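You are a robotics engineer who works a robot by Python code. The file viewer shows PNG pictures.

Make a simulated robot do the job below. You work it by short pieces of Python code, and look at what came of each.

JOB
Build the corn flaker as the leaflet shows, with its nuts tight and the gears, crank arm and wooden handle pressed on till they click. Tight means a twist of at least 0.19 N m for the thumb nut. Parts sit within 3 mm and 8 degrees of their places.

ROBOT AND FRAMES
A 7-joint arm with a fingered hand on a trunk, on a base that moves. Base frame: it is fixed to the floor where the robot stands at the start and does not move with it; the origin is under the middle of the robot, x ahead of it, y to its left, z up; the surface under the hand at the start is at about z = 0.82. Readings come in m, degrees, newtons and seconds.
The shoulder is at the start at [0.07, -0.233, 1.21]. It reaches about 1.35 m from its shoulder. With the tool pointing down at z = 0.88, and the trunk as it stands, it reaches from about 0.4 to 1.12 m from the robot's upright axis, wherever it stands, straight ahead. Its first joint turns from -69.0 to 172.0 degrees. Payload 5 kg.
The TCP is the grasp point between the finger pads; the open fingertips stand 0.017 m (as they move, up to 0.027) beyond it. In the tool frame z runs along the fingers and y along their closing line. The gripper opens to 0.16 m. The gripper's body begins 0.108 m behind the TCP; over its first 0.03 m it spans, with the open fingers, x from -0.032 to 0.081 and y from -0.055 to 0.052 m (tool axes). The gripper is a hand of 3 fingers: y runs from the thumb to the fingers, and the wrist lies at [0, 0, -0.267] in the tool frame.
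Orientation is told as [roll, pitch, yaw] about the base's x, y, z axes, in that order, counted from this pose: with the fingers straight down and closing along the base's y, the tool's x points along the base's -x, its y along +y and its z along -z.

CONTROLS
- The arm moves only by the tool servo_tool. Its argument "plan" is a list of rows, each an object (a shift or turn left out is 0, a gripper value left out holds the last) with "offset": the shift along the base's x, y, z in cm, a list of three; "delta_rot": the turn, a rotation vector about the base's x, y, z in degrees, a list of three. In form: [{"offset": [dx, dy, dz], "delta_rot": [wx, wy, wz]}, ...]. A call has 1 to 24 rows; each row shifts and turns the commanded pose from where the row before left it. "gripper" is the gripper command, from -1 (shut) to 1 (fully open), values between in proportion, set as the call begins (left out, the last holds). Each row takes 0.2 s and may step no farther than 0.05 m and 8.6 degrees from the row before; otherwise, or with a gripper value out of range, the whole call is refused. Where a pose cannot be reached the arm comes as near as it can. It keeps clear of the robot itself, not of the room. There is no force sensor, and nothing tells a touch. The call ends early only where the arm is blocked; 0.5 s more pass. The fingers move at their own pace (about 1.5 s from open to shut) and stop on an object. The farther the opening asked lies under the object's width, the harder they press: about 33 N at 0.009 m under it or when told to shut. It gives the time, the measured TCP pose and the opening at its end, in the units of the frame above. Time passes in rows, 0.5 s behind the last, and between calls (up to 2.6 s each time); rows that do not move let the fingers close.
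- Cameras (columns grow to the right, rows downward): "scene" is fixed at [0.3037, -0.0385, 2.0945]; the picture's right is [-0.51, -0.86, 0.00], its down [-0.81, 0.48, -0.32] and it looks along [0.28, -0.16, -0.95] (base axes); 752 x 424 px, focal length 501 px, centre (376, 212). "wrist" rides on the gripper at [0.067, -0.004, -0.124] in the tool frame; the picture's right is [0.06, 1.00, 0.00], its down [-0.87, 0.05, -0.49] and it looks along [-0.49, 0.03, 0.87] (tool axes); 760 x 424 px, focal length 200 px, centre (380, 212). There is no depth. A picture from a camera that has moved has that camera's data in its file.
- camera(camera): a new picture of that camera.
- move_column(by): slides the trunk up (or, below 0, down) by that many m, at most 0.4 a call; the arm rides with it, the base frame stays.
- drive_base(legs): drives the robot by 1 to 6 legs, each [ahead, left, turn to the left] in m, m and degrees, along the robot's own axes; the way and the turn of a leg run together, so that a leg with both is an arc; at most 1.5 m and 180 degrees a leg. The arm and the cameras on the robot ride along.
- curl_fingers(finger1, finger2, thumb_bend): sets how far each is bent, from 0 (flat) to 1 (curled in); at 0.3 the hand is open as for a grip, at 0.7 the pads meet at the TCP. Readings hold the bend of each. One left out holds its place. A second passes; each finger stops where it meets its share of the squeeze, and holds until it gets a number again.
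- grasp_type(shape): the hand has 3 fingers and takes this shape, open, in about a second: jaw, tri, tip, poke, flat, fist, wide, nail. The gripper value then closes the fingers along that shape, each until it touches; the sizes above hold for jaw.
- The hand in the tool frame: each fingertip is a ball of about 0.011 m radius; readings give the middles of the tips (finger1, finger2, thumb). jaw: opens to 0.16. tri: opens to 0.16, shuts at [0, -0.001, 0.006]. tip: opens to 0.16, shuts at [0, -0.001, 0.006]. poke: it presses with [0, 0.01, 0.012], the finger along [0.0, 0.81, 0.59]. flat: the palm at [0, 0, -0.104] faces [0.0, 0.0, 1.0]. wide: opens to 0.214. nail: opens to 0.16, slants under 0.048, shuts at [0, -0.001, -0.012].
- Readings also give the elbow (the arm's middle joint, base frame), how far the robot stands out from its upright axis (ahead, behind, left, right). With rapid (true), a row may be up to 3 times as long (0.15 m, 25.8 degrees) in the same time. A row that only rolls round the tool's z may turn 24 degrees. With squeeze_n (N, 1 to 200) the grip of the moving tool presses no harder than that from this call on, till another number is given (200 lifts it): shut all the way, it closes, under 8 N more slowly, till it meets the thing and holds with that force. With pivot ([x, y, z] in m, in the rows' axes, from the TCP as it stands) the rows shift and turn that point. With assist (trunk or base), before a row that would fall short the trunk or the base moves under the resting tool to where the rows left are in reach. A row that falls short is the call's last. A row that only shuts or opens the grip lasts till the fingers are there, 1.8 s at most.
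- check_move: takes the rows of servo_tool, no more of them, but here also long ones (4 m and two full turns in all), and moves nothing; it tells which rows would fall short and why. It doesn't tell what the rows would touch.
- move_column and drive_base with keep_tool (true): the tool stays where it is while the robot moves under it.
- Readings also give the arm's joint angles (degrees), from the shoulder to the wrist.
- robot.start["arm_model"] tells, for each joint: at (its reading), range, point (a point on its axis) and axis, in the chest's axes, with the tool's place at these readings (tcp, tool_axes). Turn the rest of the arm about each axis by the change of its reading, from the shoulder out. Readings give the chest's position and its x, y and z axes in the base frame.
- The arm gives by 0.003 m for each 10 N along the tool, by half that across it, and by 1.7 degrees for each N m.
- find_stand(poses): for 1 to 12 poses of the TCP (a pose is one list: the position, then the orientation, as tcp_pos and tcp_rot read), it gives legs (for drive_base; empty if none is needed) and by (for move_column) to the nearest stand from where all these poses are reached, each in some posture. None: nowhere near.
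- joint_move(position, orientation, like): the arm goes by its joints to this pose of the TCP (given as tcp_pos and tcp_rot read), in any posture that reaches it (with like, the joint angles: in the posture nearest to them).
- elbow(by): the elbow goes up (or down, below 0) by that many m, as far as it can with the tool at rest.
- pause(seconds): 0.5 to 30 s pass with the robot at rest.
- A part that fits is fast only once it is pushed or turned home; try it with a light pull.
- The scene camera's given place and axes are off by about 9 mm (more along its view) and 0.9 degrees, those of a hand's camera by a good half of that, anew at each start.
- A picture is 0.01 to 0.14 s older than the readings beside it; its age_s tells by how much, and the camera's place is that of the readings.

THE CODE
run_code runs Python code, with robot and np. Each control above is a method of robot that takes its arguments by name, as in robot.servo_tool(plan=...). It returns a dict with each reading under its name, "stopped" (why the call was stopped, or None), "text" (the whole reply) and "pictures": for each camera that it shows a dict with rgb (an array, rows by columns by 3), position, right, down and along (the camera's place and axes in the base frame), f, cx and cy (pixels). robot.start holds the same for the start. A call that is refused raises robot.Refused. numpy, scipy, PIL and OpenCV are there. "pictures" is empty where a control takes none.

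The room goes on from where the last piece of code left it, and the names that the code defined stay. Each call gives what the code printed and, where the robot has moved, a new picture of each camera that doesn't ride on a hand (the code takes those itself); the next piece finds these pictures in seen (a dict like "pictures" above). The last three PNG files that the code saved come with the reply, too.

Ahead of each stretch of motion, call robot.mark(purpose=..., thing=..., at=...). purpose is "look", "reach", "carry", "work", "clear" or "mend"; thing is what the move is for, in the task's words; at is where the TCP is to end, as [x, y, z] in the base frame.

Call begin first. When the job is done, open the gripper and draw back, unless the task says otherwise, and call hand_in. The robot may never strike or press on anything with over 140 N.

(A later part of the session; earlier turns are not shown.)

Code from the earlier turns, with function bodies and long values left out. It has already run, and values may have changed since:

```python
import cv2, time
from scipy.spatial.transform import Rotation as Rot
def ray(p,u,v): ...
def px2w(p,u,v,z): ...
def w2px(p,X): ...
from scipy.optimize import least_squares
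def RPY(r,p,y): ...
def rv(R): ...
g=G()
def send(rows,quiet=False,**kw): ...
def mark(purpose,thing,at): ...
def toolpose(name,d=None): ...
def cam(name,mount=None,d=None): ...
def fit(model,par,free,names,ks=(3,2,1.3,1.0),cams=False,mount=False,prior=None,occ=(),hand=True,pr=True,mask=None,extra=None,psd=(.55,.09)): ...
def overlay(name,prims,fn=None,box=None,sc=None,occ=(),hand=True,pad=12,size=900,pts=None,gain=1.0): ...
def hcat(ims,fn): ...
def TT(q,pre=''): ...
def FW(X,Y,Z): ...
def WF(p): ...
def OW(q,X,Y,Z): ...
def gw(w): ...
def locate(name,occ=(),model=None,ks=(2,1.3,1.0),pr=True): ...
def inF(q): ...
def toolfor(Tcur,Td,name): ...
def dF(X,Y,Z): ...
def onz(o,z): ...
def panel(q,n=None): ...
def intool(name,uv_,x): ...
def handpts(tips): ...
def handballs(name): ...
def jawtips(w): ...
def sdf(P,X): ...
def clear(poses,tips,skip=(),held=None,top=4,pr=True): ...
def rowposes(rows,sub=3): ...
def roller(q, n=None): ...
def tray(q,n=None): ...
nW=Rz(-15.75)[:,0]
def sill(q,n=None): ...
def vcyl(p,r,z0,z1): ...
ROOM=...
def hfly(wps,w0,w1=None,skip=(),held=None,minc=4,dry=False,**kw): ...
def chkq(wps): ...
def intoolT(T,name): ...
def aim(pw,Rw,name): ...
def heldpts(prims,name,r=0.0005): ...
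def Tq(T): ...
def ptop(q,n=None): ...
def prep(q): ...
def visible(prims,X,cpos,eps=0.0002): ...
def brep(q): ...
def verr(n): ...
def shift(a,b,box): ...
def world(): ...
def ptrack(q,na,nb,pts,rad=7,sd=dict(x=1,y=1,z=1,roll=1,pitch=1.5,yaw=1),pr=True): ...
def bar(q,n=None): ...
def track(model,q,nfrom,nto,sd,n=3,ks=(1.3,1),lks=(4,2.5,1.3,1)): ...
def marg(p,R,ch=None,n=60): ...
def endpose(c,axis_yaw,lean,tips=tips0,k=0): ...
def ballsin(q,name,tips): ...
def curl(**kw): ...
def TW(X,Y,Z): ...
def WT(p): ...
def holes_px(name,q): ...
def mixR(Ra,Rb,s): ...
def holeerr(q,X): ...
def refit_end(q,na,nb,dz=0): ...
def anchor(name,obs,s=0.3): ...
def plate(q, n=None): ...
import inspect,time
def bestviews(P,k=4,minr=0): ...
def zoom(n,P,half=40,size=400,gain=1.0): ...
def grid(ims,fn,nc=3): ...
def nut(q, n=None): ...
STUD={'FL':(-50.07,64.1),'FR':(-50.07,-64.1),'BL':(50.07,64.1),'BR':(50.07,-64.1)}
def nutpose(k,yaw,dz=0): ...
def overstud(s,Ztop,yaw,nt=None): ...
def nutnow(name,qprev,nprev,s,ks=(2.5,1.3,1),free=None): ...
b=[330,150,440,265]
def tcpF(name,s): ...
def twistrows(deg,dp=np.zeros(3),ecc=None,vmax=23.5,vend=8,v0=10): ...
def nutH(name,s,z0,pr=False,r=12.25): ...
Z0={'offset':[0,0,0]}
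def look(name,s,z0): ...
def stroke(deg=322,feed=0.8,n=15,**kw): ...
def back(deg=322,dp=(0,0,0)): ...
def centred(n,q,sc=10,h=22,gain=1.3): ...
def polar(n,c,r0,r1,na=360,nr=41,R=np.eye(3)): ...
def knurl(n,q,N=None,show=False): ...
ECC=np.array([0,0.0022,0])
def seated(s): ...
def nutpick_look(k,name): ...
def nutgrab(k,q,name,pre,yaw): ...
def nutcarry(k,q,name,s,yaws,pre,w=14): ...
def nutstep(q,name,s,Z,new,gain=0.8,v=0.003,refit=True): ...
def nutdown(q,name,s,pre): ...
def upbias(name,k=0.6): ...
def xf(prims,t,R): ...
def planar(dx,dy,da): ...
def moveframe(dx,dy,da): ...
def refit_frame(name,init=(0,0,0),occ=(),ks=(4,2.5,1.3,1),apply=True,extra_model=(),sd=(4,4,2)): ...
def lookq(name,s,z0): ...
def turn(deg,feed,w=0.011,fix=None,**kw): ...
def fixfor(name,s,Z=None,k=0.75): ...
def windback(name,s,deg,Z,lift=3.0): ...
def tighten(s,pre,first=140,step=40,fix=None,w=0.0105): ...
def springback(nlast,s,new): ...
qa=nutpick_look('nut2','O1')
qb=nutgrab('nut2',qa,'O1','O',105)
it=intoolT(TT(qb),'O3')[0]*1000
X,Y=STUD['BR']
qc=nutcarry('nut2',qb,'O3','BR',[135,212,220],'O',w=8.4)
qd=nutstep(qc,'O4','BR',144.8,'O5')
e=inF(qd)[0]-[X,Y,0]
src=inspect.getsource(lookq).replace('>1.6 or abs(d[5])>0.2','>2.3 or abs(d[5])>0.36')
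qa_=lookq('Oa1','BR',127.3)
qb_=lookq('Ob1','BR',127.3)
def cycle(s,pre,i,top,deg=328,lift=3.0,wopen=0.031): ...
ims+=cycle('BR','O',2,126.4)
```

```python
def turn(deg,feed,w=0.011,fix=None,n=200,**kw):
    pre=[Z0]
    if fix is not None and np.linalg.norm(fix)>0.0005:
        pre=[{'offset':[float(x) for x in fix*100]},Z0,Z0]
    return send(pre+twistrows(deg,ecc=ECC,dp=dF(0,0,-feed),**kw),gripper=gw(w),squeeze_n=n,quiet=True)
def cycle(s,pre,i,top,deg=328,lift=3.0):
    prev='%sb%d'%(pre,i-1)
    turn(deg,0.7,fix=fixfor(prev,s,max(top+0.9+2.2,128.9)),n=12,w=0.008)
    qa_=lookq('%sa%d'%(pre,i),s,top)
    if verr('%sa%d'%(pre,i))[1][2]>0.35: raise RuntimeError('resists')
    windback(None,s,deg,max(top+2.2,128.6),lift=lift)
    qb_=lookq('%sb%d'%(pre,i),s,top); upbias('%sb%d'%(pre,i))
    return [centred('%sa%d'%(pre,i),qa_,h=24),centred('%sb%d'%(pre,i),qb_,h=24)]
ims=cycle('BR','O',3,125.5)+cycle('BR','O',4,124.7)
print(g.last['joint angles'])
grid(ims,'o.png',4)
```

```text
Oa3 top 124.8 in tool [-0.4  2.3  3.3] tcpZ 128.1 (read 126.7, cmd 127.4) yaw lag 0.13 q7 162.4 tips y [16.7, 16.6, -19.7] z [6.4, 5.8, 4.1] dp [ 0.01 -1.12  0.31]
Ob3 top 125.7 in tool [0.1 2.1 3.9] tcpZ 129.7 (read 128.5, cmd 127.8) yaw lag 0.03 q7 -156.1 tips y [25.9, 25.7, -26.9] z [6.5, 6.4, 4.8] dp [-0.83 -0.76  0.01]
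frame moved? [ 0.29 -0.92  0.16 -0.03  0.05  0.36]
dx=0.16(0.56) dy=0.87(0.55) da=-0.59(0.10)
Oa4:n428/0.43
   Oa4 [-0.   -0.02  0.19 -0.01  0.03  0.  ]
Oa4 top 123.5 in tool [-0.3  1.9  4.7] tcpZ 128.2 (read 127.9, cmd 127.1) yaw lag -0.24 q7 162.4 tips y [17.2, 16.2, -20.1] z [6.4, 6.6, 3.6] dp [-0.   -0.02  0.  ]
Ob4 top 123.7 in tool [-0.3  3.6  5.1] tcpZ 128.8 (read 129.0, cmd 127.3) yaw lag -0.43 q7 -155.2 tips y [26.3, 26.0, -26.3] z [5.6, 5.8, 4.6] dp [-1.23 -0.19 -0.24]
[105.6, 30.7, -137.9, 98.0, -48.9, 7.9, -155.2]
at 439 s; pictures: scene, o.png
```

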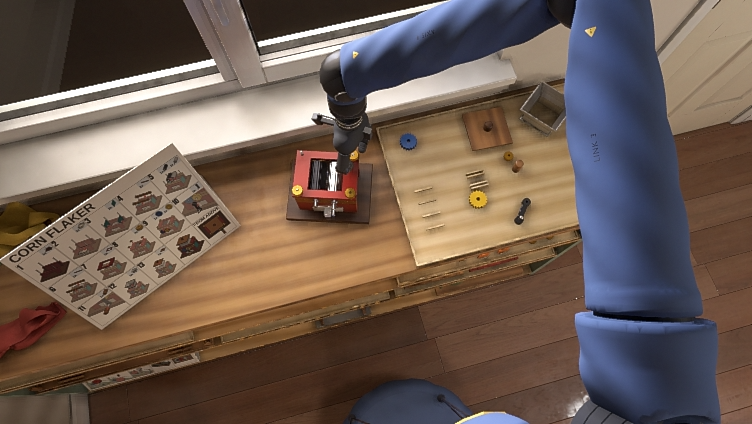

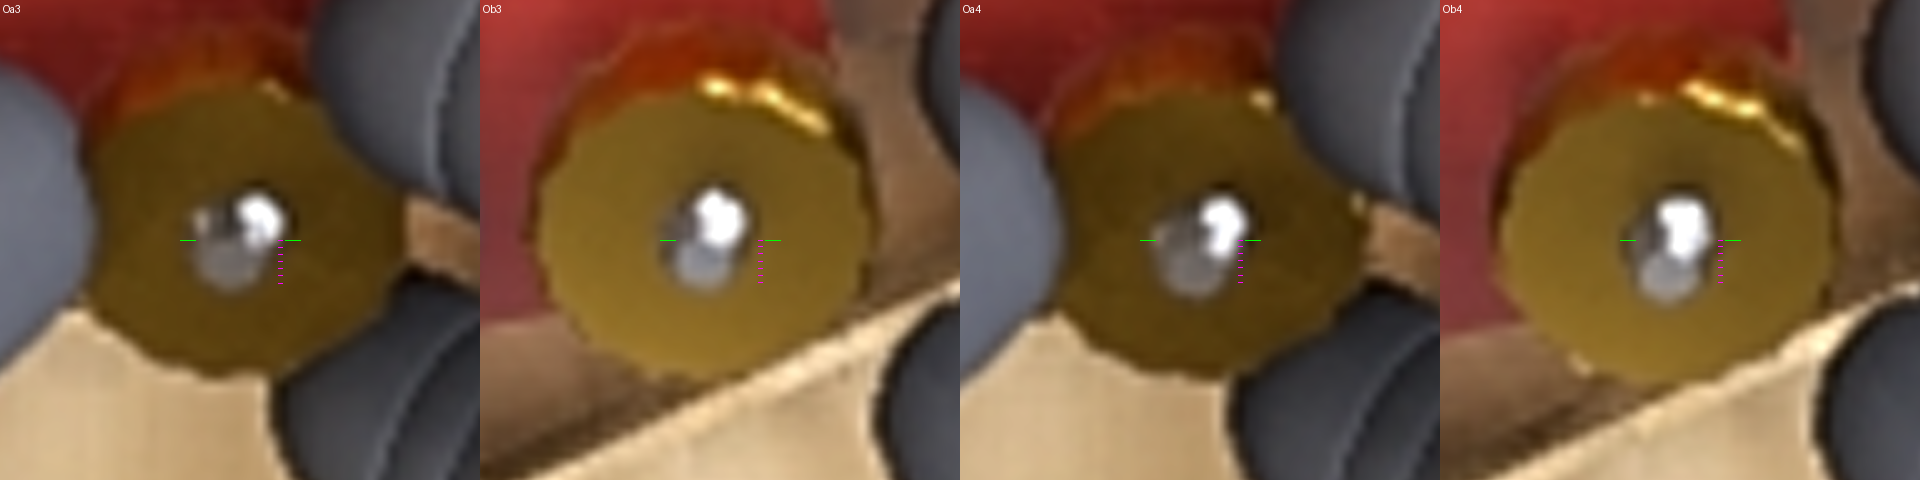

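```python
src=src.replace('>2.3 or abs(d[5])>0.36','>2.6 or abs(d[5])>0.7').replace('verr(name)[1][2]','lagof(name)'); exec(src)
def lagof(n): toolpose(n); p=g.pics[n]; return rv(p['tp'][1]@p['cmd'][1].T)[2]
moveframe(0,-0.3,0.4)
g.dp.pop('Ob4'); locate('Ob4',occ=nut(seated('BR')),model=world(),ks=(4,2.5,1.3,1))
def tighten(s,pre,first=170,step=35,fix=None,w=0.0105):
    turn(first,0.2,w=w,fix=fix); tot=first
    n=pre+'t0'; q=lookq(n,s,124.3); lag=lagof(n); i=0
    while lag<0.2 and g.last['joint angles'][6]<168-step:
        i+=1; send(twistrows(step,ecc=ECC,vmax=12),quiet=True); tot+=step
        n=pre+'t%d'%i; q=lookq(n,s,124.3); lag=lagof(n)
    print('turned',tot); return n,q
nlast,qq=tighten('BR','O',fix=fixfor('Ob4','BR',128.0))
hcat([overlay(nlast,world(),box=[230,60,530,330],size=700,gain=1.3),centred(nlast,qq,h=26)],'o.png')
```

```text
d=0.00(1.00)
Ob4:n418/0.33
   Ob4 [-0.93 -0.49 -0.15  0.01 -0.13 -0.01]
Ot0 top 125.7 in tool [0.8 2.3 1.8] tcpZ 127.5 (read 127.3, cmd 126.2) yaw lag -0.48 q7 5.4 tips y [16.2, 16.0, -18.0] z [5.4, 5.3, 2.6] dp [-0.21 -0.42 -0.02]
Ot1 top 126.0 in tool [1.  2.3 2. ] tcpZ 128.0 (read 127.0, cmd 126.2) yaw lag -0.24 q7 39.2 tips y [16.3, 17.3, -18.1] z [4.6, 5.9, 3.9] dp [-0.47 -0.73 -0.02]
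Ot2 top 125.3 in tool [0.5 2.2 2.6] tcpZ 127.9 (read 126.9, cmd 126.2) yaw lag 0.20 q7 74.1 tips y [16.3, 17.3, -18.1] z [4.6, 5.9, 3.9] dp [ 0.37  0.22 -0.05]
Ot3 top 123.3 in tool [-2.5  1.9  4.3] tcpZ 127.6 (read 125.5, cmd 126.2) yaw lag -0.09 q7 109.7 tips y [13.8, 17.1, -18.1] z [4.5, 6.0, 3.9] dp [0.48 0.98 0.05]
Ot4 top 123.5 in tool [-3.9  3.2  2.7] tcpZ 126.3 (read 125.2, cmd 126.2) yaw lag -0.07 q7 144.9 tips y [7.6, 15.8, -14.9] z [2.4, 6.0, 2.7] dp [0.38 0.02 0.08]
turned 310
at 446 s; pictures: scene, o.png
```

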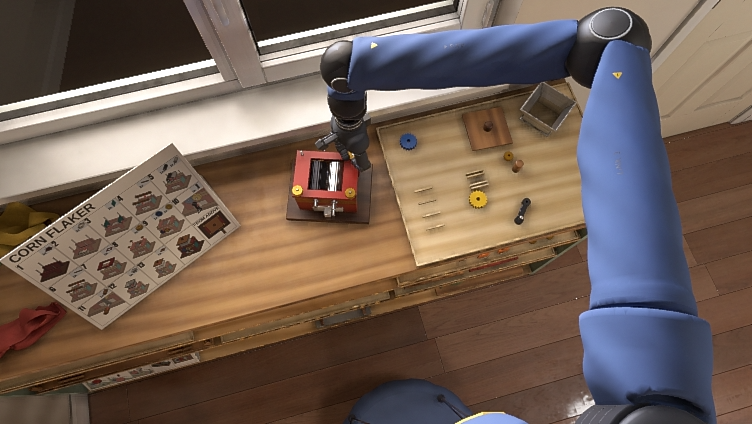

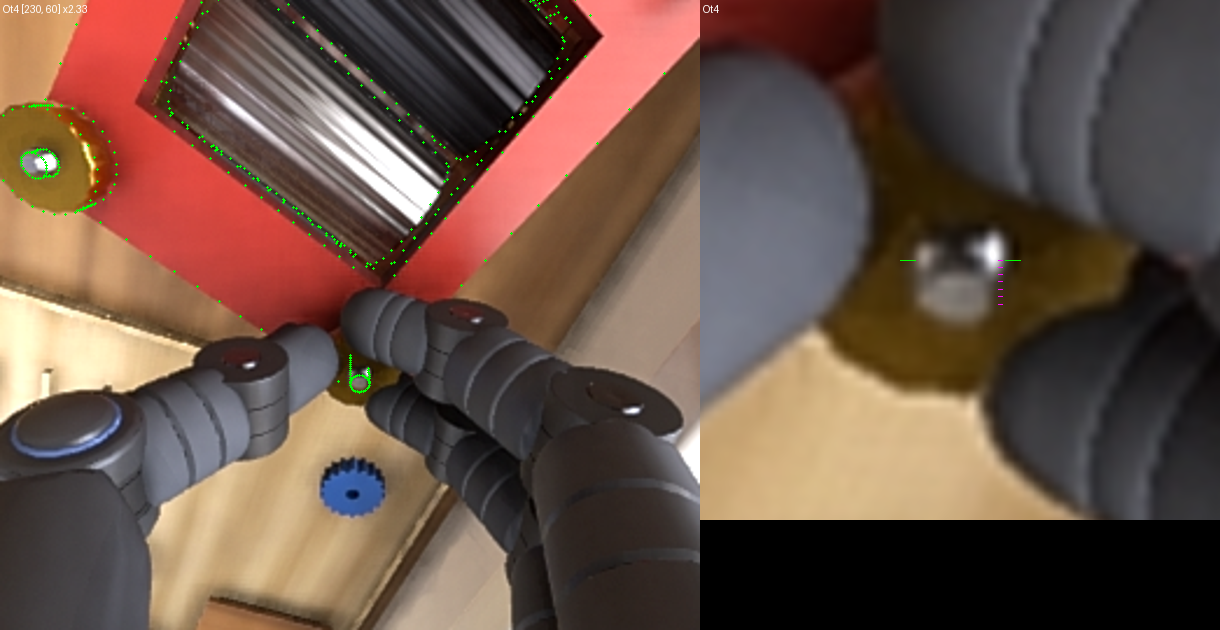

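```python
springback(nlast,'BR','Ou')
q_=lookq('Ou2','BR',124.3); print(knurl('Ou2',q_,16))
def final(s,prev,pre,deg=16,Z=127.6):
    turn(deg,0,w=0.0105,fix=fixfor(prev,s,Z),vmax=4)
    lookq(pre+'f',s,124.3)
    T=springback(pre+'f',s,pre+'g'); q,e=nutH(pre+'g',s,124.3); print('knurl',knurl(pre+'g',q,16)); return T
final('BR','Ou2','O')
overlay('Og',world()+nut(seated('BR')),'o.png',box=[230,60,530,330],size=900,gain=1.2)
```

```text
spring back [-0.259 -0.093 -0.034] -> 0.02 N m readings [-0.2 -0.1 -0.1] [ 1.9 -4.1  1. ]
Ou2 top 123.2 in tool [0.2 1.3 4.1] tcpZ 127.2 (read 126.0, cmd 126.2) yaw lag -0.16 q7 144.8 tips y [26.9, 26.9, -27.4] z [6.2, 6.4, 5.3] dp [-0.41 -0.24  0.13]
(np.float64(17.3), np.float64(1.74))
Of top 123.0 in tool [-0.3  2.8  4.7] tcpZ 127.8 (read 126.7, cmd 126.7) yaw lag 0.18 q7 160.2 tips y [16.6, 15.7, -18.0] z [4.2, 5.4, 4.6] dp [0.31 0.09 0.18]
spring back [-0.023 -0.024 -0.346] -> 0.20 N m readings [-0.03 -0.1  -0.5 ] [0.8 0.2 0.5]
knurl (np.float64(16.7), np.float64(5.03))
at 451 s; pictures: scene, o.png
```

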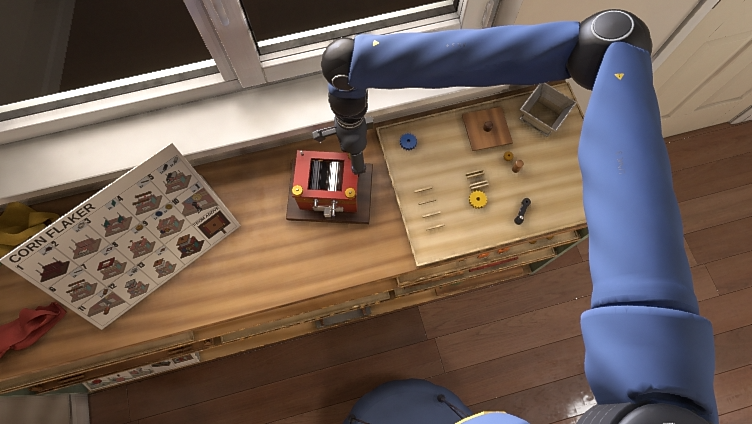

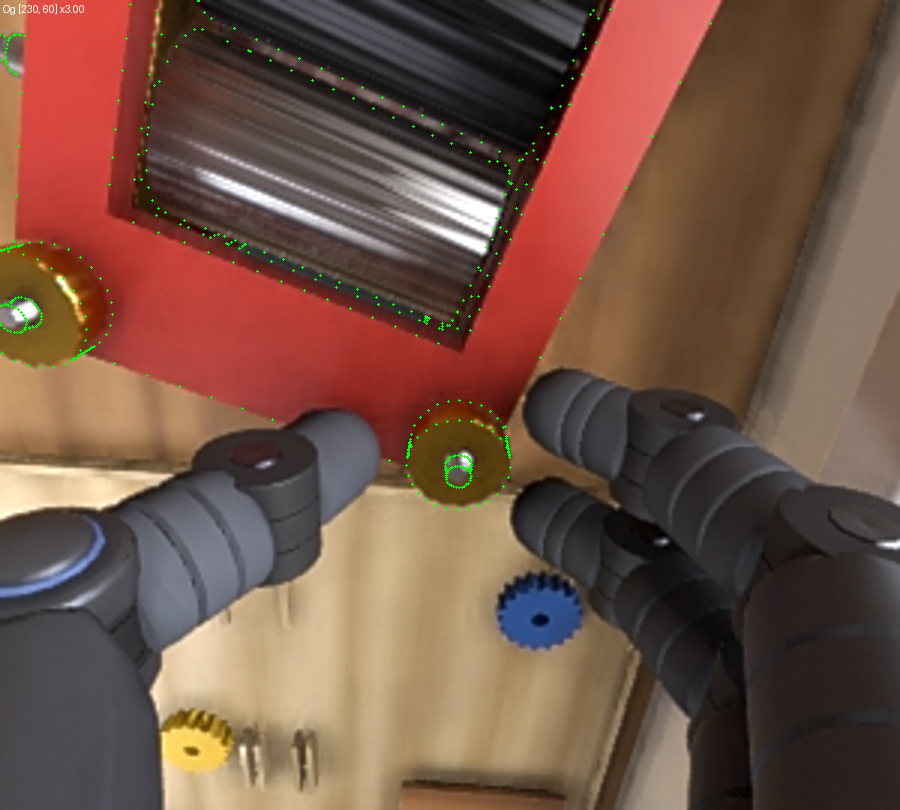

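```python
def relpose(n0,n1,pr=True):
    A=cv2.cvtColor(g.pics[n0]['rgb'].astype(np.uint8),cv2.COLOR_RGB2GRAY);B=cv2.cvtColor(g.pics[n1]['rgb'].astype(np.uint8),cv2.COLOR_RGB2GRAY)
    pts=cv2.goodFeaturesToTrack(A,800,0.002,6,blockSize=7)
    p1,st,er=cv2.calcOpticalFlowPyrLK(A,B,pts,None,winSize=(15,15),maxLevel=2,criteria=(3,50,0.001))
    p0b,st2,_=cv2.calcOpticalFlowPyrLK(B,A,p1,None,winSize=(15,15),maxLevel=2,criteria=(3,50,0.001))
    ok=(st[:,0]>0)&(st2[:,0]>0)&(np.linalg.norm(p0b-pts,axis=2)[:,0]<0.08); u0=pts[ok,0]+0.5;u1=p1[ok,0]+0.5
    C=cam(n0); P=[];U=[]
    for a,c in zip(u0,u1):
        if a[1]>175 and abs(a[0]-385)<45+(a[1]-175)*1.1+60: continue   # hand
        d=ray(C,*a); 
        if d[2]>-0.05: continue
        X=px2w(C,*a,FW(0,0,109.8)[2]); f=WF(X)
        if abs(f[0])<62 and abs(f[1])<79:
            if abs(f[0])<41 and abs(f[1])<41: continue
        else:
            X=px2w(C,*a,0.827); s_=X@nW; f=WF(X)
            if s_<0.50: X=px2w(C,*a,0.0)
            elif s_<0.53 or s_>0.9 or (abs(f[0])<120 and abs(f[1])<130): continue
        P.append(X);U.append(c)
    P=np.array(P);U=np.array(U); d0=g.dp.get(n0,np.zeros(6))
    so=least_squares(lambda d:(w2px(cam(n0,None,d0+d),P)-U).ravel(),np.zeros(6),loss='cauchy',f_scale=0.1)
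    e=so.fun.reshape(-1,2)
    if pr: print(n0,n1,'n',len(P),'d',so.x.round(3),'med',np.median(np.linalg.norm(e,axis=1)).round(2),'T %.2f'%(-so.x[5]/1.7))
    return so.x
for a,c in [('N23','N24'),('N26','N27'),('N28','N29'),('N34_1','N35'),('Mt3','Mu'),('Ot4','Ou'),('Of','Og')]: relpose(a,c)
```

```text
N23 N24 n 115 d [ 0.269 -1.875 -0.374 -0.019 -0.026  0.043] med 0.32 T -0.03
N26 N27 n 115 d [ 1.459 -1.46   1.355 -0.054 -0.138 -0.315] med 0.47 T 0.19
N28 N29 n 100 d [ 0.546  0.43   0.6    0.076 -0.045 -0.259] med 0.24 T 0.15
N34_1 N35 n 125 d [ 0.973  0.253 -0.156  0.038  0.014 -0.623] med 0.31 T 0.37
Mt3 Mu n 194 d [ 2.332 -0.386 -0.645  0.092  0.144 -0.577] med 0.29 T 0.34
Ot4 Ou n 47 d [ 1.996 -4.018  1.356 -0.258 -0.045 -0.024] med 0.83 T 0.01
Of Og n 64 d [ 0.837  0.191  0.271  0.036  0.01  -0.329] med 0.46 T 0.19
at 451 s; pictures: none, as the robot has not moved
```

```python
upbias('Og',1.0)
windback(None,'BR',40,127.0,lift=2.5)
q_=lookq('Oh','BR',124.3); print(knurl('Oh',q_,16))
turn(10,0,w=0.0095,fix=fixfor('Oh','BR',126.8),vmax=3.4)
lookq('Oi','BR',124.3)
send(twistrows(9,ecc=ECC,vmax=3),quiet=True)
lookq('Oj','BR',124.3)
springback('Oj','BR','Ok'); relpose('Oj','Ok'); q_,e=nutH('Ok','BR',124.3); print(knurl('Ok',q_,16))
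```

```text
Oh top 123.6 in tool [0.1 2.9 3.7] tcpZ 127.3 (read 126.9, cmd 125.4) yaw lag 0.01 q7 121.0 tips y [25.7, 27.8, -28.2] z [5.6, 6.9, 5.5] dp [0.32 0.41 0.11]
(np.float64(17.6), np.float64(4.12))
Oi top 123.5 in tool [0.9 3.9 1.9] tcpZ 125.3 (read 125.6, cmd 124.9) yaw lag 0.25 q7 130.5 tips y [16.0, 13.1, -15.3] z [4.9, 4.8, 2.9] dp [-0.18 -0.14 -0.26]
Oj top 123.5 in tool [0.6 3.6 2.8] tcpZ 126.3 (read 124.3, cmd 124.9) yaw lag 0.37 q7 139.3 tips y [16.0, 13.1, -16.3] z [4.9, 4.8, 3.0] dp [ 0.02 -0.67  0.16]
spring back [ 0.062 -0.004 -0.521] -> 0.31 N m readings [ 0.19  0.12 -0.4 ] [0.7 0.5 0.8]
Oj Ok n 94 d [ 0.872  0.549  0.751  0.084  0.018 -0.458] med 0.43 T 0.27
(np.float64(9.4), np.float64(2.23))
at 457 s; pictures: scene
```

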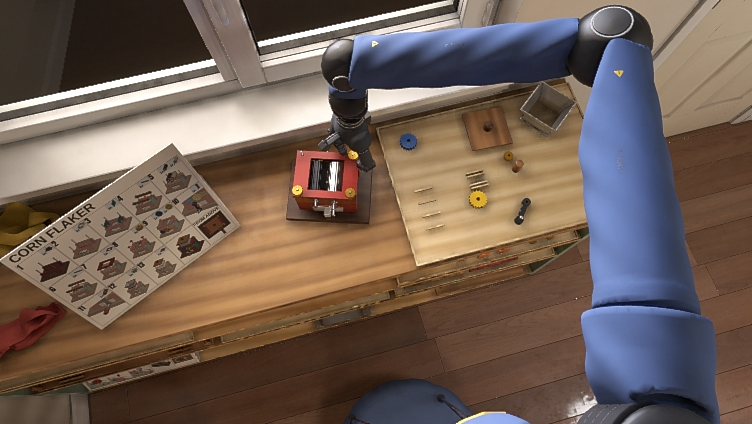

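```python
ROOM['nBR']=nut(seated('BR')); g.placed.append('nBR')
for y in (-12,-5,2,10): print(y,clear([nutpose('nut3',y,dz) for dz in (0,0.01,0.03)],jawtips(0.035),skip=('nut3','trayfloor','table'),pr=False)[:3])
pn,Rn=nutpose('nut3',-2)
mark('reach','thumb nut 4',pn)
up=g.p+np.array([0,0,0.04])
wps=[(up,g.R),(np.array([0.635,-0.60,0.99]),RPY(0,0,-10)),(pn+np.array([0,0,0.065]),Rn),(pn+np.array([0,0,0.016]),Rn)]
hfly(wps,0.035,skip=('nBR',),rad=[0.012,0.08,0.02,0],minc=-2.5,gripper=gw(0.035),vend=0.007,w=8.4,v=0.045)
qa=nutpick_look('nut3','Q1')
overlay('Q1',nut(qa),'o.png',pad=110,size=900)
```

```text
-12 [(np.float64(12.7), 'lid', np.int64(0), [-15, 28, 6]), (np.float64(19.6), 'handle', np.int64(0), [15, 28, 6]), (np.float64(35.3), 'stands', np.int64(0), [15, 44, -15])]
-5 [(np.float64(16.1), 'handle', np.int64(0), [15, 28, 6]), (np.float64(16.2), 'lid', np.int64(0), [-15, 28, 6]), (np.float64(35.3), 'hopper', np.int64(0), [0, -61, -56])]
2 [(np.float64(12.6), 'handle', np.int64(0), [15, 28, 6]), (np.float64(15.0), 'lid', np.int64(0), [0, -29, 5]), (np.float64(32.3), 'hopper', np.int64(0), [0, -61, -56])]
10 [(np.float64(8.4), 'handle', np.int64(0), [15, 28, 6]), (np.float64(10.7), 'lid', np.int64(0), [0, -29, 5]), (np.float64(30.0), 'hopper', np.int64(0), [0, -61, -56])]
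clear: [(np.float64(4.7), 'plate', np.int64(0), [15, 28, 6]), (np.float64(10.7), 'nut3', np.int64(47), [15, 28, 6]), (np.float64(14.6), 'handle', np.int64(44), [15, 28, 6]), (np.float64(14.7), 'frame', np.int64(0), [15, 28, 6])]
t 460.6 stop None tcp [0.6158, -0.6422, 0.8628] [0.0, 0.1, -2.3] w 0.036 | err mm [-0.   1.7  0.1] deg [ 0.   0.1 -0.3] | q [88.8, 70.9, -123.6, 94.6, -55.4, -3.3, 25.1]
Q1 [np.float64(0.39), np.float64(-0.43), np.float64(-0.02)] in tool [ 0.45  0.34 18.93] [0.09 1.5  0.26] [ 0.04  0.06 -0.23]
at 461 s; pictures: scene, o.png
```

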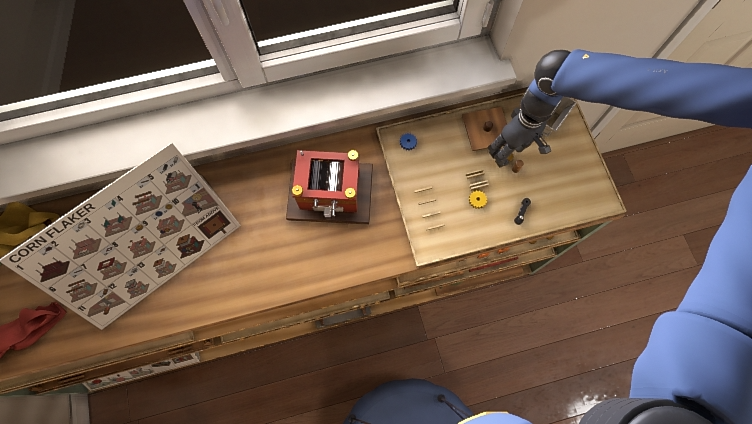

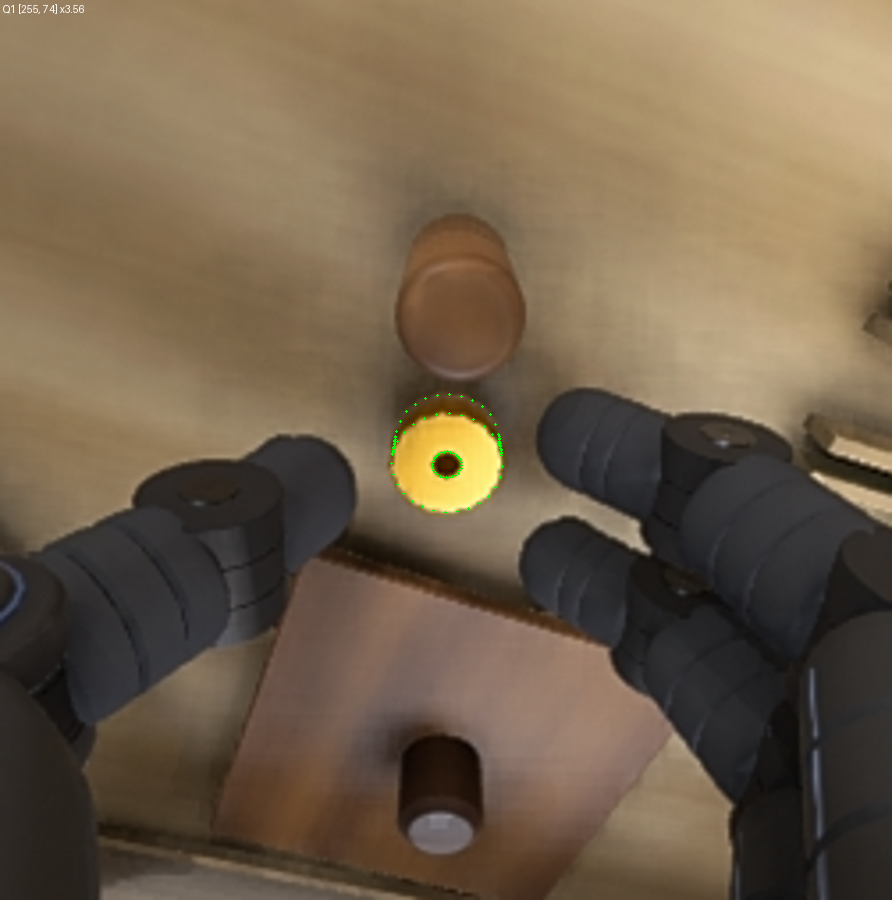

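```python
C=cam('Q1'); t,R=toolpose('Q1')
lc=[px2w(C,255+u/3.56,74+v/3.56,0.84) for u,v in [(305,552),(600,645),(215,830)]]
print([(R.T@(p-t)*1000).round(1) for p in lc])
assert (R.T@(lc[0]-t))[0]<-0.018
qb=nutgrab('nut3',qa,'Q1','Q',-2)
it=intoolT(TT(qb),'Q3')[0]*1000; assert abs(it[0])<1.5 and -0.5<it[1]<5 and 0.013<g.last['grip_width']<0.02
X,Y=STUD['BL']; mark('carry','thumb nut 4',FW(X,Y,131))
def nutcarry(k,q,name,s,yaws,pre,w=14,lift=0.03):
    X,Y=STUD[s]; nt=intoolT(TT(q),name)[0]
    ph,Rh=overstud(s,129+14.5+4.5,yaws[-1],nt); ph=ph+dF(0.4,-0.6,-1.2)
    ROOM.pop(k,None)
    a=g.p+np.array([0,0,lift]); bb=np.array([g.p[0]*0.85+ph[0]*0.15,g.p[1]*0.85+ph[1]*0.15,1.03]); c=ph+np.array([0,0,0.035])
    wps=[(a,g.R),(bb,RPY(0,0,yaws[0])),(c,RPY(0,0,yaws[1])),(ph,Rh)]
    kw={'rapid':True} if w>8.5 else {}
    hfly(wps,0.016,held=heldpts(nut(q),name),skip=('trayfloor','table'),rad=[0.012,0.08,0.025,0],vend=0.004,vstart=0.006,w=w,minc=2.5,**kw)
    n=pre+'4'; q4=nutnow(n,q,name,s)
    q4=fit(nut,q4,dict(x=1,y=1,z=0.1),[n],ks=(2,1.3,1),pr=False); print('seen',(inF(q4)[0]-[X,Y,0]).round(2),'in tool',(intoolT(TT(q4),n)[0]*1000).round(2),g.last["joints allow a turn about the tool's z of"])
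    return q4
qc=nutcarry('nut3',qb,'Q3','BL',[55,208,220],'Q',w=14,lift=0.055)
hcat([overlay('Q3',nut(qb),box=[330,155,440,265],size=600,gain=1.2),overlay('Q4',nut(qc)+world(),box=[230,60,630,380],size=1100,gain=1.3)],'o.png')
```

```text
[array([-28.1, -32.7,  22.9]), array([-52.2,  44.7,  22.9]), array([-138.2,  -64.4,   22.8])]
open, in tool [-0.57  0.72  3.75]
t 463.0 stop None tcp [0.6142, -0.6431, 0.8472] [0.0, 0.1, -2.3] w 0.0155 | err mm [-1.1  2.2  0.8] deg [ 0.04  0.16 -0.53] | q [87.1, 70.3, -123.6, 93.7, -53.8, -3.5, 24.8]
tips [[15.2, 16.2, 6.8], [-15.5, 16.5, 5.3], [-0.4, -21.0, 4.4]] [0.67, 0.67, 0.65]
held, in tool [-1.09  1.14  3.53]
clear: [(np.float64(5.8), 'frame', np.int64(62), [4, -6, 18]), (np.float64(7.4), 'handle', np.int64(0), [15, 19, 6]), (np.float64(15.2), 'lid', np.int64(0), [-15, 19, 6]), (np.float64(19.5), 'sill', np.int64(62), [15, 26, -2])]
t 467.7 stop None tcp [0.8554, -0.1468, 0.9941] [-0.3, 0.1, -140.2] w 0.0151 | err mm [-0.1  0.5  2. ] deg [ 0.29  0.12 -0.2 ] | q [102.4, 21.3, -130.3, 86.3, -54.8, 13.5, -154.6]
Q4 carried [-1.0000e-01  2.3000e-01  1.4845e+02] verr [-0.49  0.83  1.66] [ 0.12  0.16 -0.24]
seen [  0.3   -0.2  148.45] in tool [-1.38  1.65  3.53] [340.0, -20.0]
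at 468 s; pictures: scene, o.png
```

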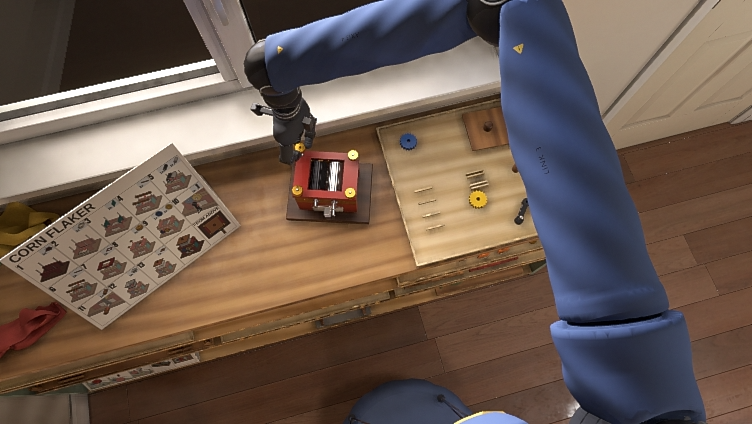

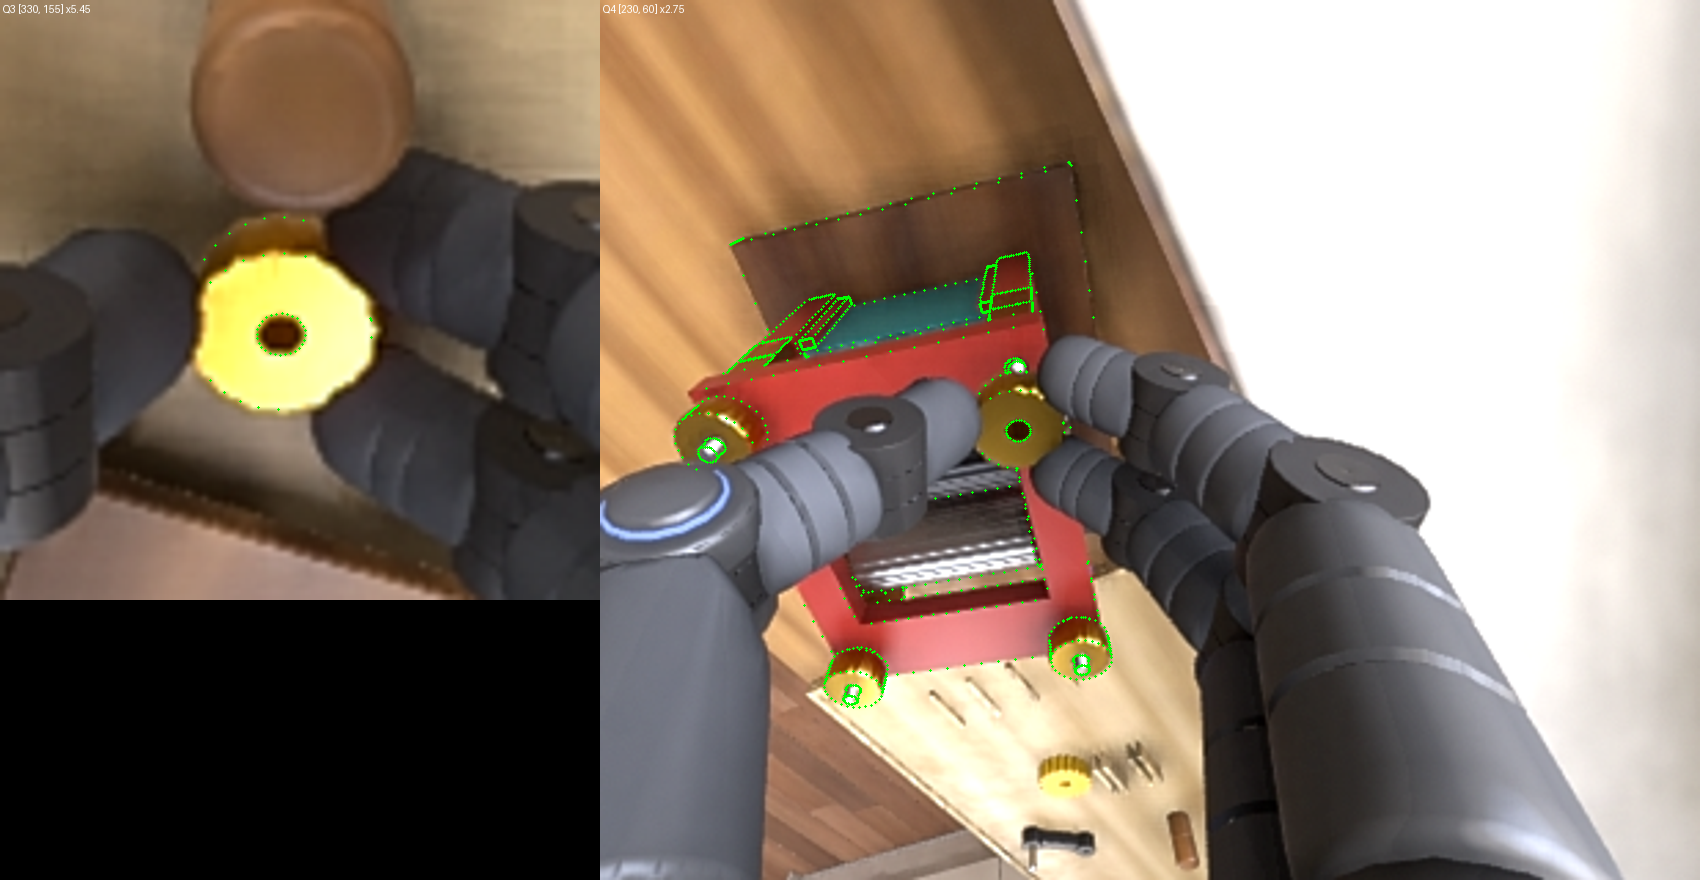

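```python
qd=nutstep(qc,'Q4','BL',144.6,'Q5',gain=0.6)
e=inF(qd)[0]-[X,Y,0]
if np.hypot(e[0],e[1])<1.3:
    qe=nutdown(qd,'Q5','BL','Q'); print(tcpF('Q7','BL'),g.dp['Q7'])
    for w_ in (0.011,0.027):
        for Z in (127,130,137):
            ps=[(FW(X,Y,Z)-RPY(0,0,y)@ECC,RPY(0,0,y)) for y in range(0,360,5)]
            print(w_,Z,[o for o in clear(ps,jawtips(w_),skip=('plate',),pr=False) if o[1]=='sill'],[[o[0] for o in clear([ps[i]],jawtips(w_),pr=False) if o[1]=='sill'] for i in (44,50,52)])
    hcat([overlay('Q7',nut(qe)+world()+ROOM['sill'],box=[300,60,600,330],size=900,gain=1.0),centred('Q7',qe,h=26)],'o.png')
```

```text
Q5 carried [  0.95  -0.9  143.95] verr [0.35 0.01 1.  ] [ 0.1   0.13 -0.33]
seen [  0.92  -0.86 143.94] in tool [-1.36  1.6   3.53]
Q6 carried [ -0.82  -0.24 139.37] verr [-0.84  0.11  0.86] [ 0.12  0.16 -0.34]
seen [ -0.8   -0.43 139.37] in tool [-1.53  1.67  3.54]
Q7 carried [ -1.18  -0.45 127.49] verr [-1.47 -0.04  2.06] [ 0.06  0.03 -0.28]
seen [ -1.72  -0.66 127.49] in tool [-1.88  1.21  3.54]
(array([ -2.35,   1.48, 131.03]), array([ -0.89,   1.52, 128.97])) [ 0.30442469 -0.71045544 -0.25979933 -0.1628857  -0.04935014 -0.00592019]
0.011 127 [(np.float64(8.4), 'sill', np.int64(56), [-15, 34, -15])] [[np.float64(8.8)], [np.float64(10.7)], [np.float64(10.4)]]
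0.011 130 [(np.float64(9.3), 'sill', np.int64(56), [-15, 34, -15])] [[np.float64(9.7)], [np.float64(11.6)], [np.float64(11.3)]]
0.011 137 [(np.float64(12.8), 'sill', np.int64(56), [-15, 34, -15])] [[np.float64(13.1)], [np.float64(14.8)], [np.float64(14.5)]]
0.027 127 [(np.float64(2.5), 'sill', np.int64(55), [-15, 41, -15])] [[np.float64(3.4)], [np.float64(4.2)], [np.float64(3.9)]]
0.027 130 [(np.float64(3.8), 'sill', np.int64(55), [-15, 41, -15])] [[np.float64(4.7)], [np.float64(5.4)], [np.float64(5.2)]]
0.027 137 [(np.float64(8.4), 'sill', np.int64(55), [-15, 41, -15])] [[np.float64(9.1)], [np.float64(9.6)], [np.float64(9.4)]]
at 471 s; pictures: scene, o.png
```

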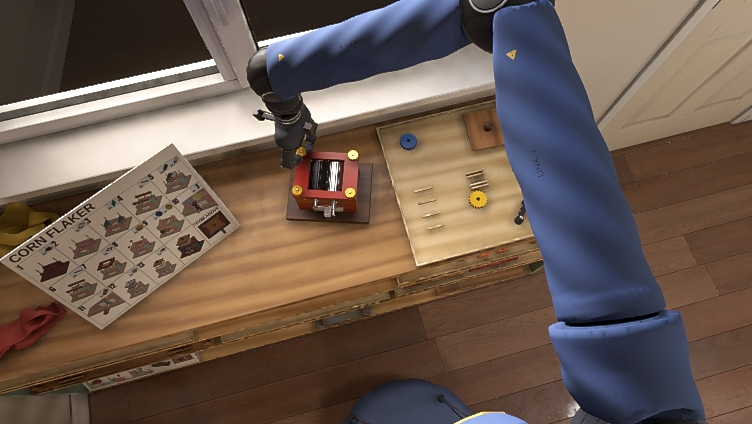

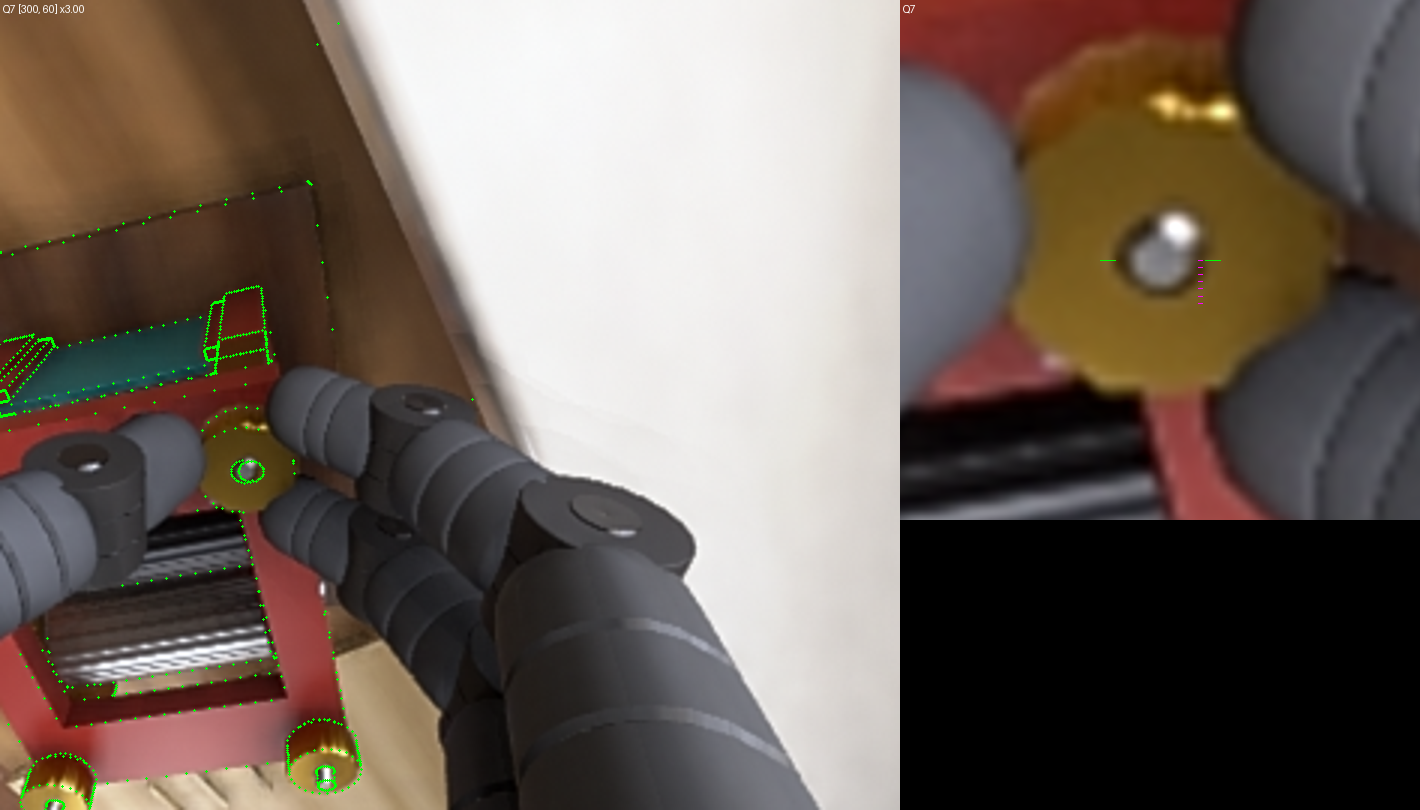

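```python
def windback(name,s,deg,Z,lift=3.0,w=0.031):
    X,Y=STUD[s]; rows=twistrows(-deg); Rn=g.R
    for r_ in rows: Rn=Rot.from_rotvec(np.radians(r_['delta_rot'])).as_matrix()@Rn
    pend=FW(X,Y,Z)-Rn@ECC-g.bias
    rows0=twistrows(-deg,ecc=ECC); pe=g.p+sum(np.array(r_['offset']) for r_ in rows0)/100
    rows=twistrows(-deg,ecc=ECC,dp=pend-pe); L=lift/10; a=min(0.2,L*0.3)
    rows=[Z0,{'offset':[0,0,L-a]}]+rows; rows[2]['offset'][2]+=a
    rows[-1]['offset'][2]-=a; rows.append({'offset':[0,0,-(L-a)]})
    send(rows,gripper=gw(w),quiet=True)
def cycle(s,pre,i,top,deg=328,lift=3.0,w=0.031):
    prev='%sb%d'%(pre,i-1)
    turn(deg,0.7,fix=fixfor(prev,s,max(top+0.9+2.2,128.9)),n=12,w=0.008)
    qa_=lookq('%sa%d'%(pre,i),s,top)
    if lagof('%sa%d'%(pre,i))>0.3: raise RuntimeError('resists')
    windback(None,s,deg,max(top+2.2,128.6),lift=lift,w=w)
    qb_=lookq('%sb%d'%(pre,i),s,top); upbias('%sb%d'%(pre,i))
    return [centred('%sa%d'%(pre,i),qa_,h=24),centred('%sb%d'%(pre,i),qb_,h=24)]
g.bias=np.zeros(3); upbias('Q5',1.0); upbias('Q6',0.5); print(g.bias*1000)
mark('work','thumb nut 4',g.p)
send(twistrows(328,ecc=np.array([-0.0015,0.0014,0]),dp=dF(0.4,0,-0.9)),quiet=True)
qa_=lookq('Qa1','BL',127.3); ims=[centred('Qa1',qa_,h=24)]
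windback(None,'BL',328,129.6,lift=8,w=0.029)
qb_=lookq('Qb1','BL',127.3); upbias('Qb1'); ims.append(centred('Qb1',qb_,h=24))
print(g.last['joint angles'])
grid(ims,'o.png',4)
```

```text
[-0.16881941  0.18915531  1.16045882]
Qa1 top 126.3 in tool [-1.6  2.1  3.2] tcpZ 129.5 (read 128.9, cmd 128.1) yaw lag -0.32 q7 161.1 tips y [14.9, 16.9, -20.0] z [4.6, 6.1, 3.7] dp [ 0.77 -0.29 -0.02]
Traceback (most recent call last):
  File "code174", line 22, in <module>
    windback(None,'BL',328,129.6,lift=8,w=0.029)
    ~~~~~~~~^^^^^^^^^^^^^^^^^^^^^^^^^^^^^^^^^^^^
  File "code174", line 9, in windback
    send(rows,gripper=gw(w),quiet=True)
    ~~~~^^^^^^^^^^^^^^^^^^^^^^^^^^^^^^^
  File "code4", line 37, in send
    r=robot.servo_tool(plan=ch,**kw); g.last=r
Refused: row 3 steps farther than a row can; nothing moved
at 475 s; pictures: scene
```

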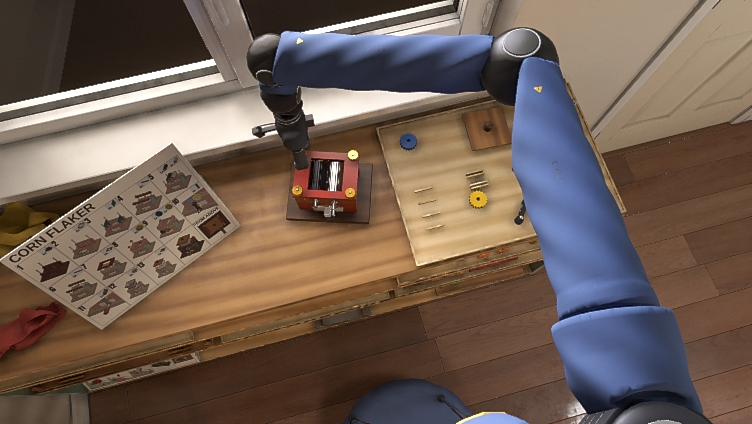

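```python
exec(inspect.getsource(windback).replace('a=min(0.2,L*0.3)','a=0.05'))
windback(None,'BL',328,129.6,lift=8,w=0.029)
qb_=lookq('Qb1','BL',127.3); upbias('Qb1'); ims.append(centred('Qb1',qb_,h=24))
print(g.last['joint angles'])
ims+=cycle('BL','Q',2,126.4,lift=8,w=0.029)
grid(ims,'o.png',4)
```

```text
Qb1 top 127.0 in tool [-0.3  4.   1.7] tcpZ 128.8 (read 127.7, cmd 128.4) yaw lag 0.07 q7 -150.0 tips y [24.6, 24.7, -26.1] z [5.3, 5.8, 5.5] dp [-1.05 -0.57  0.02]
[105.0, 17.0, -140.0, 86.6, -44.9, 16.6, -150.0]
Qa2 top 125.6 in tool [-0.5  2.   3.3] tcpZ 128.9 (read 128.6, cmd 128.5) yaw lag -0.50 q7 161.8 tips y [15.7, 16.3, -20.7] z [4.8, 5.4, 5.0] dp [ 0.46 -0.88  0.01]
Qb2 top 126.7 in tool [-0.2  2.5  2.8] tcpZ 129.6 (read 129.5, cmd 128.1) yaw lag -0.05 q7 -149.9 tips y [24.2, 25.1, -27.3] z [5.8, 7.0, 4.8] dp [-1.32 -0.58  0.02]
at 490 s; pictures: scene, o.png
```

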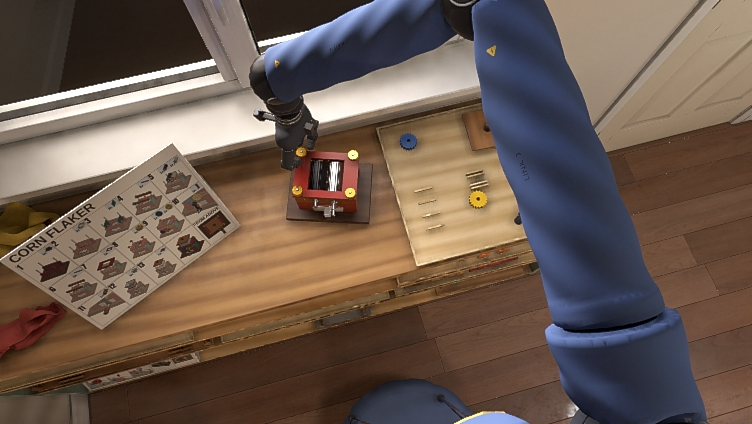

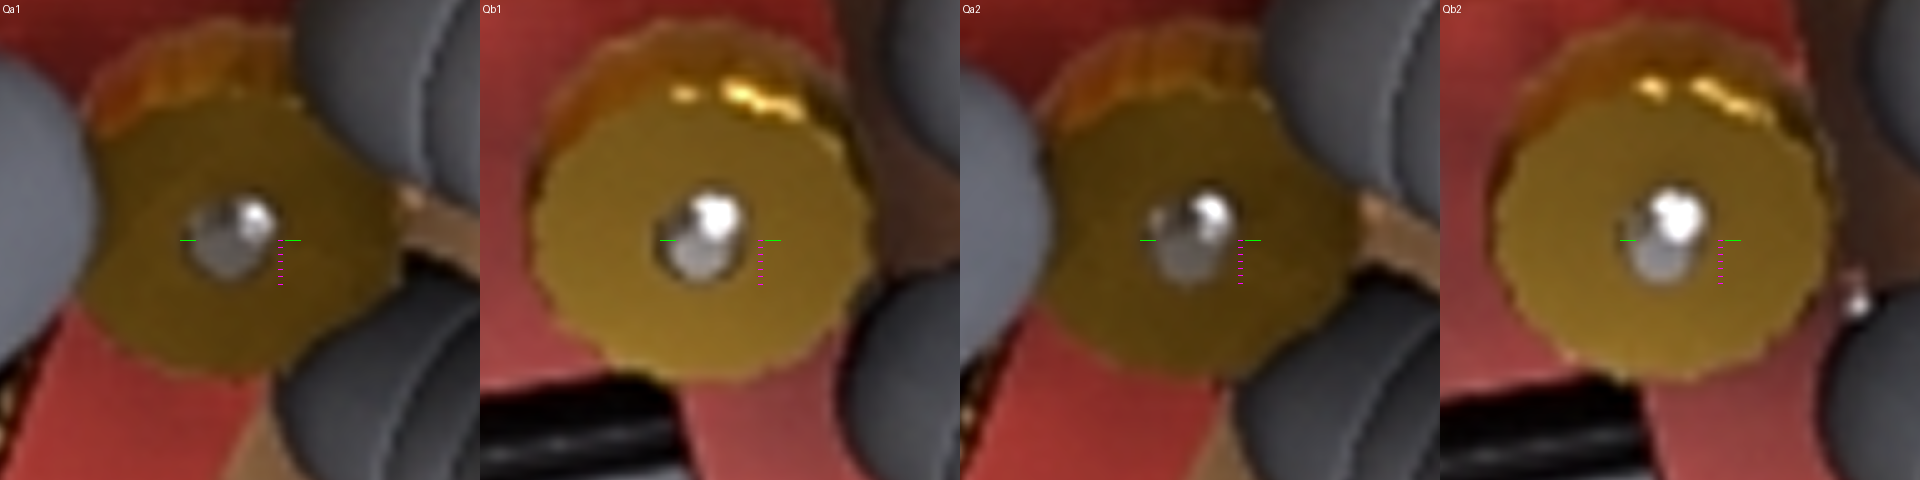

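```python
ims=cycle('BL','Q',3,125.5,lift=8,w=0.029)+cycle('BL','Q',4,124.7,lift=8,w=0.029)
print(g.last['joint angles'])
grid(ims,'o.png',4)
```

```text
Qa3 top 124.4 in tool [-0.2  1.8  4.1] tcpZ 128.5 (read 128.0, cmd 126.7) yaw lag -0.46 q7 162.4 tips y [15.5, 16.1, -20.5] z [6.5, 6.0, 3.3] dp [ 0.23 -1.01 -0.01]
Qb3 top 124.8 in tool [-0.1  3.4  4. ] tcpZ 128.8 (read 128.7, cmd 127.3) yaw lag -0.19 q7 -149.8 tips y [24.1, 25.6, -27.0] z [5.4, 5.8, 4.8] dp [-0.59 -0.46  0.02]
Qa4 top 123.6 in tool [0.  1.8 4.6] tcpZ 128.2 (read 128.9, cmd 126.5) yaw lag -0.51 q7 162.1 tips y [15.9, 15.9, -20.7] z [6.4, 6.0, 5.0] dp [-0.11 -0.23  0.05]
Qb4 top 124.2 in tool [1.3 1.  4.3] tcpZ 128.6 (read 128.8, cmd 127.1) yaw lag -0.05 q7 -150.1 tips y [24.8, 24.9, -26.9] z [6.0, 6.2, 4.1] dp [0.35 0.16 0.02]
[105.0, 17.2, -140.1, 86.6, -44.9, 16.6, -150.1]
at 510 s; pictures: scene, o.png
```

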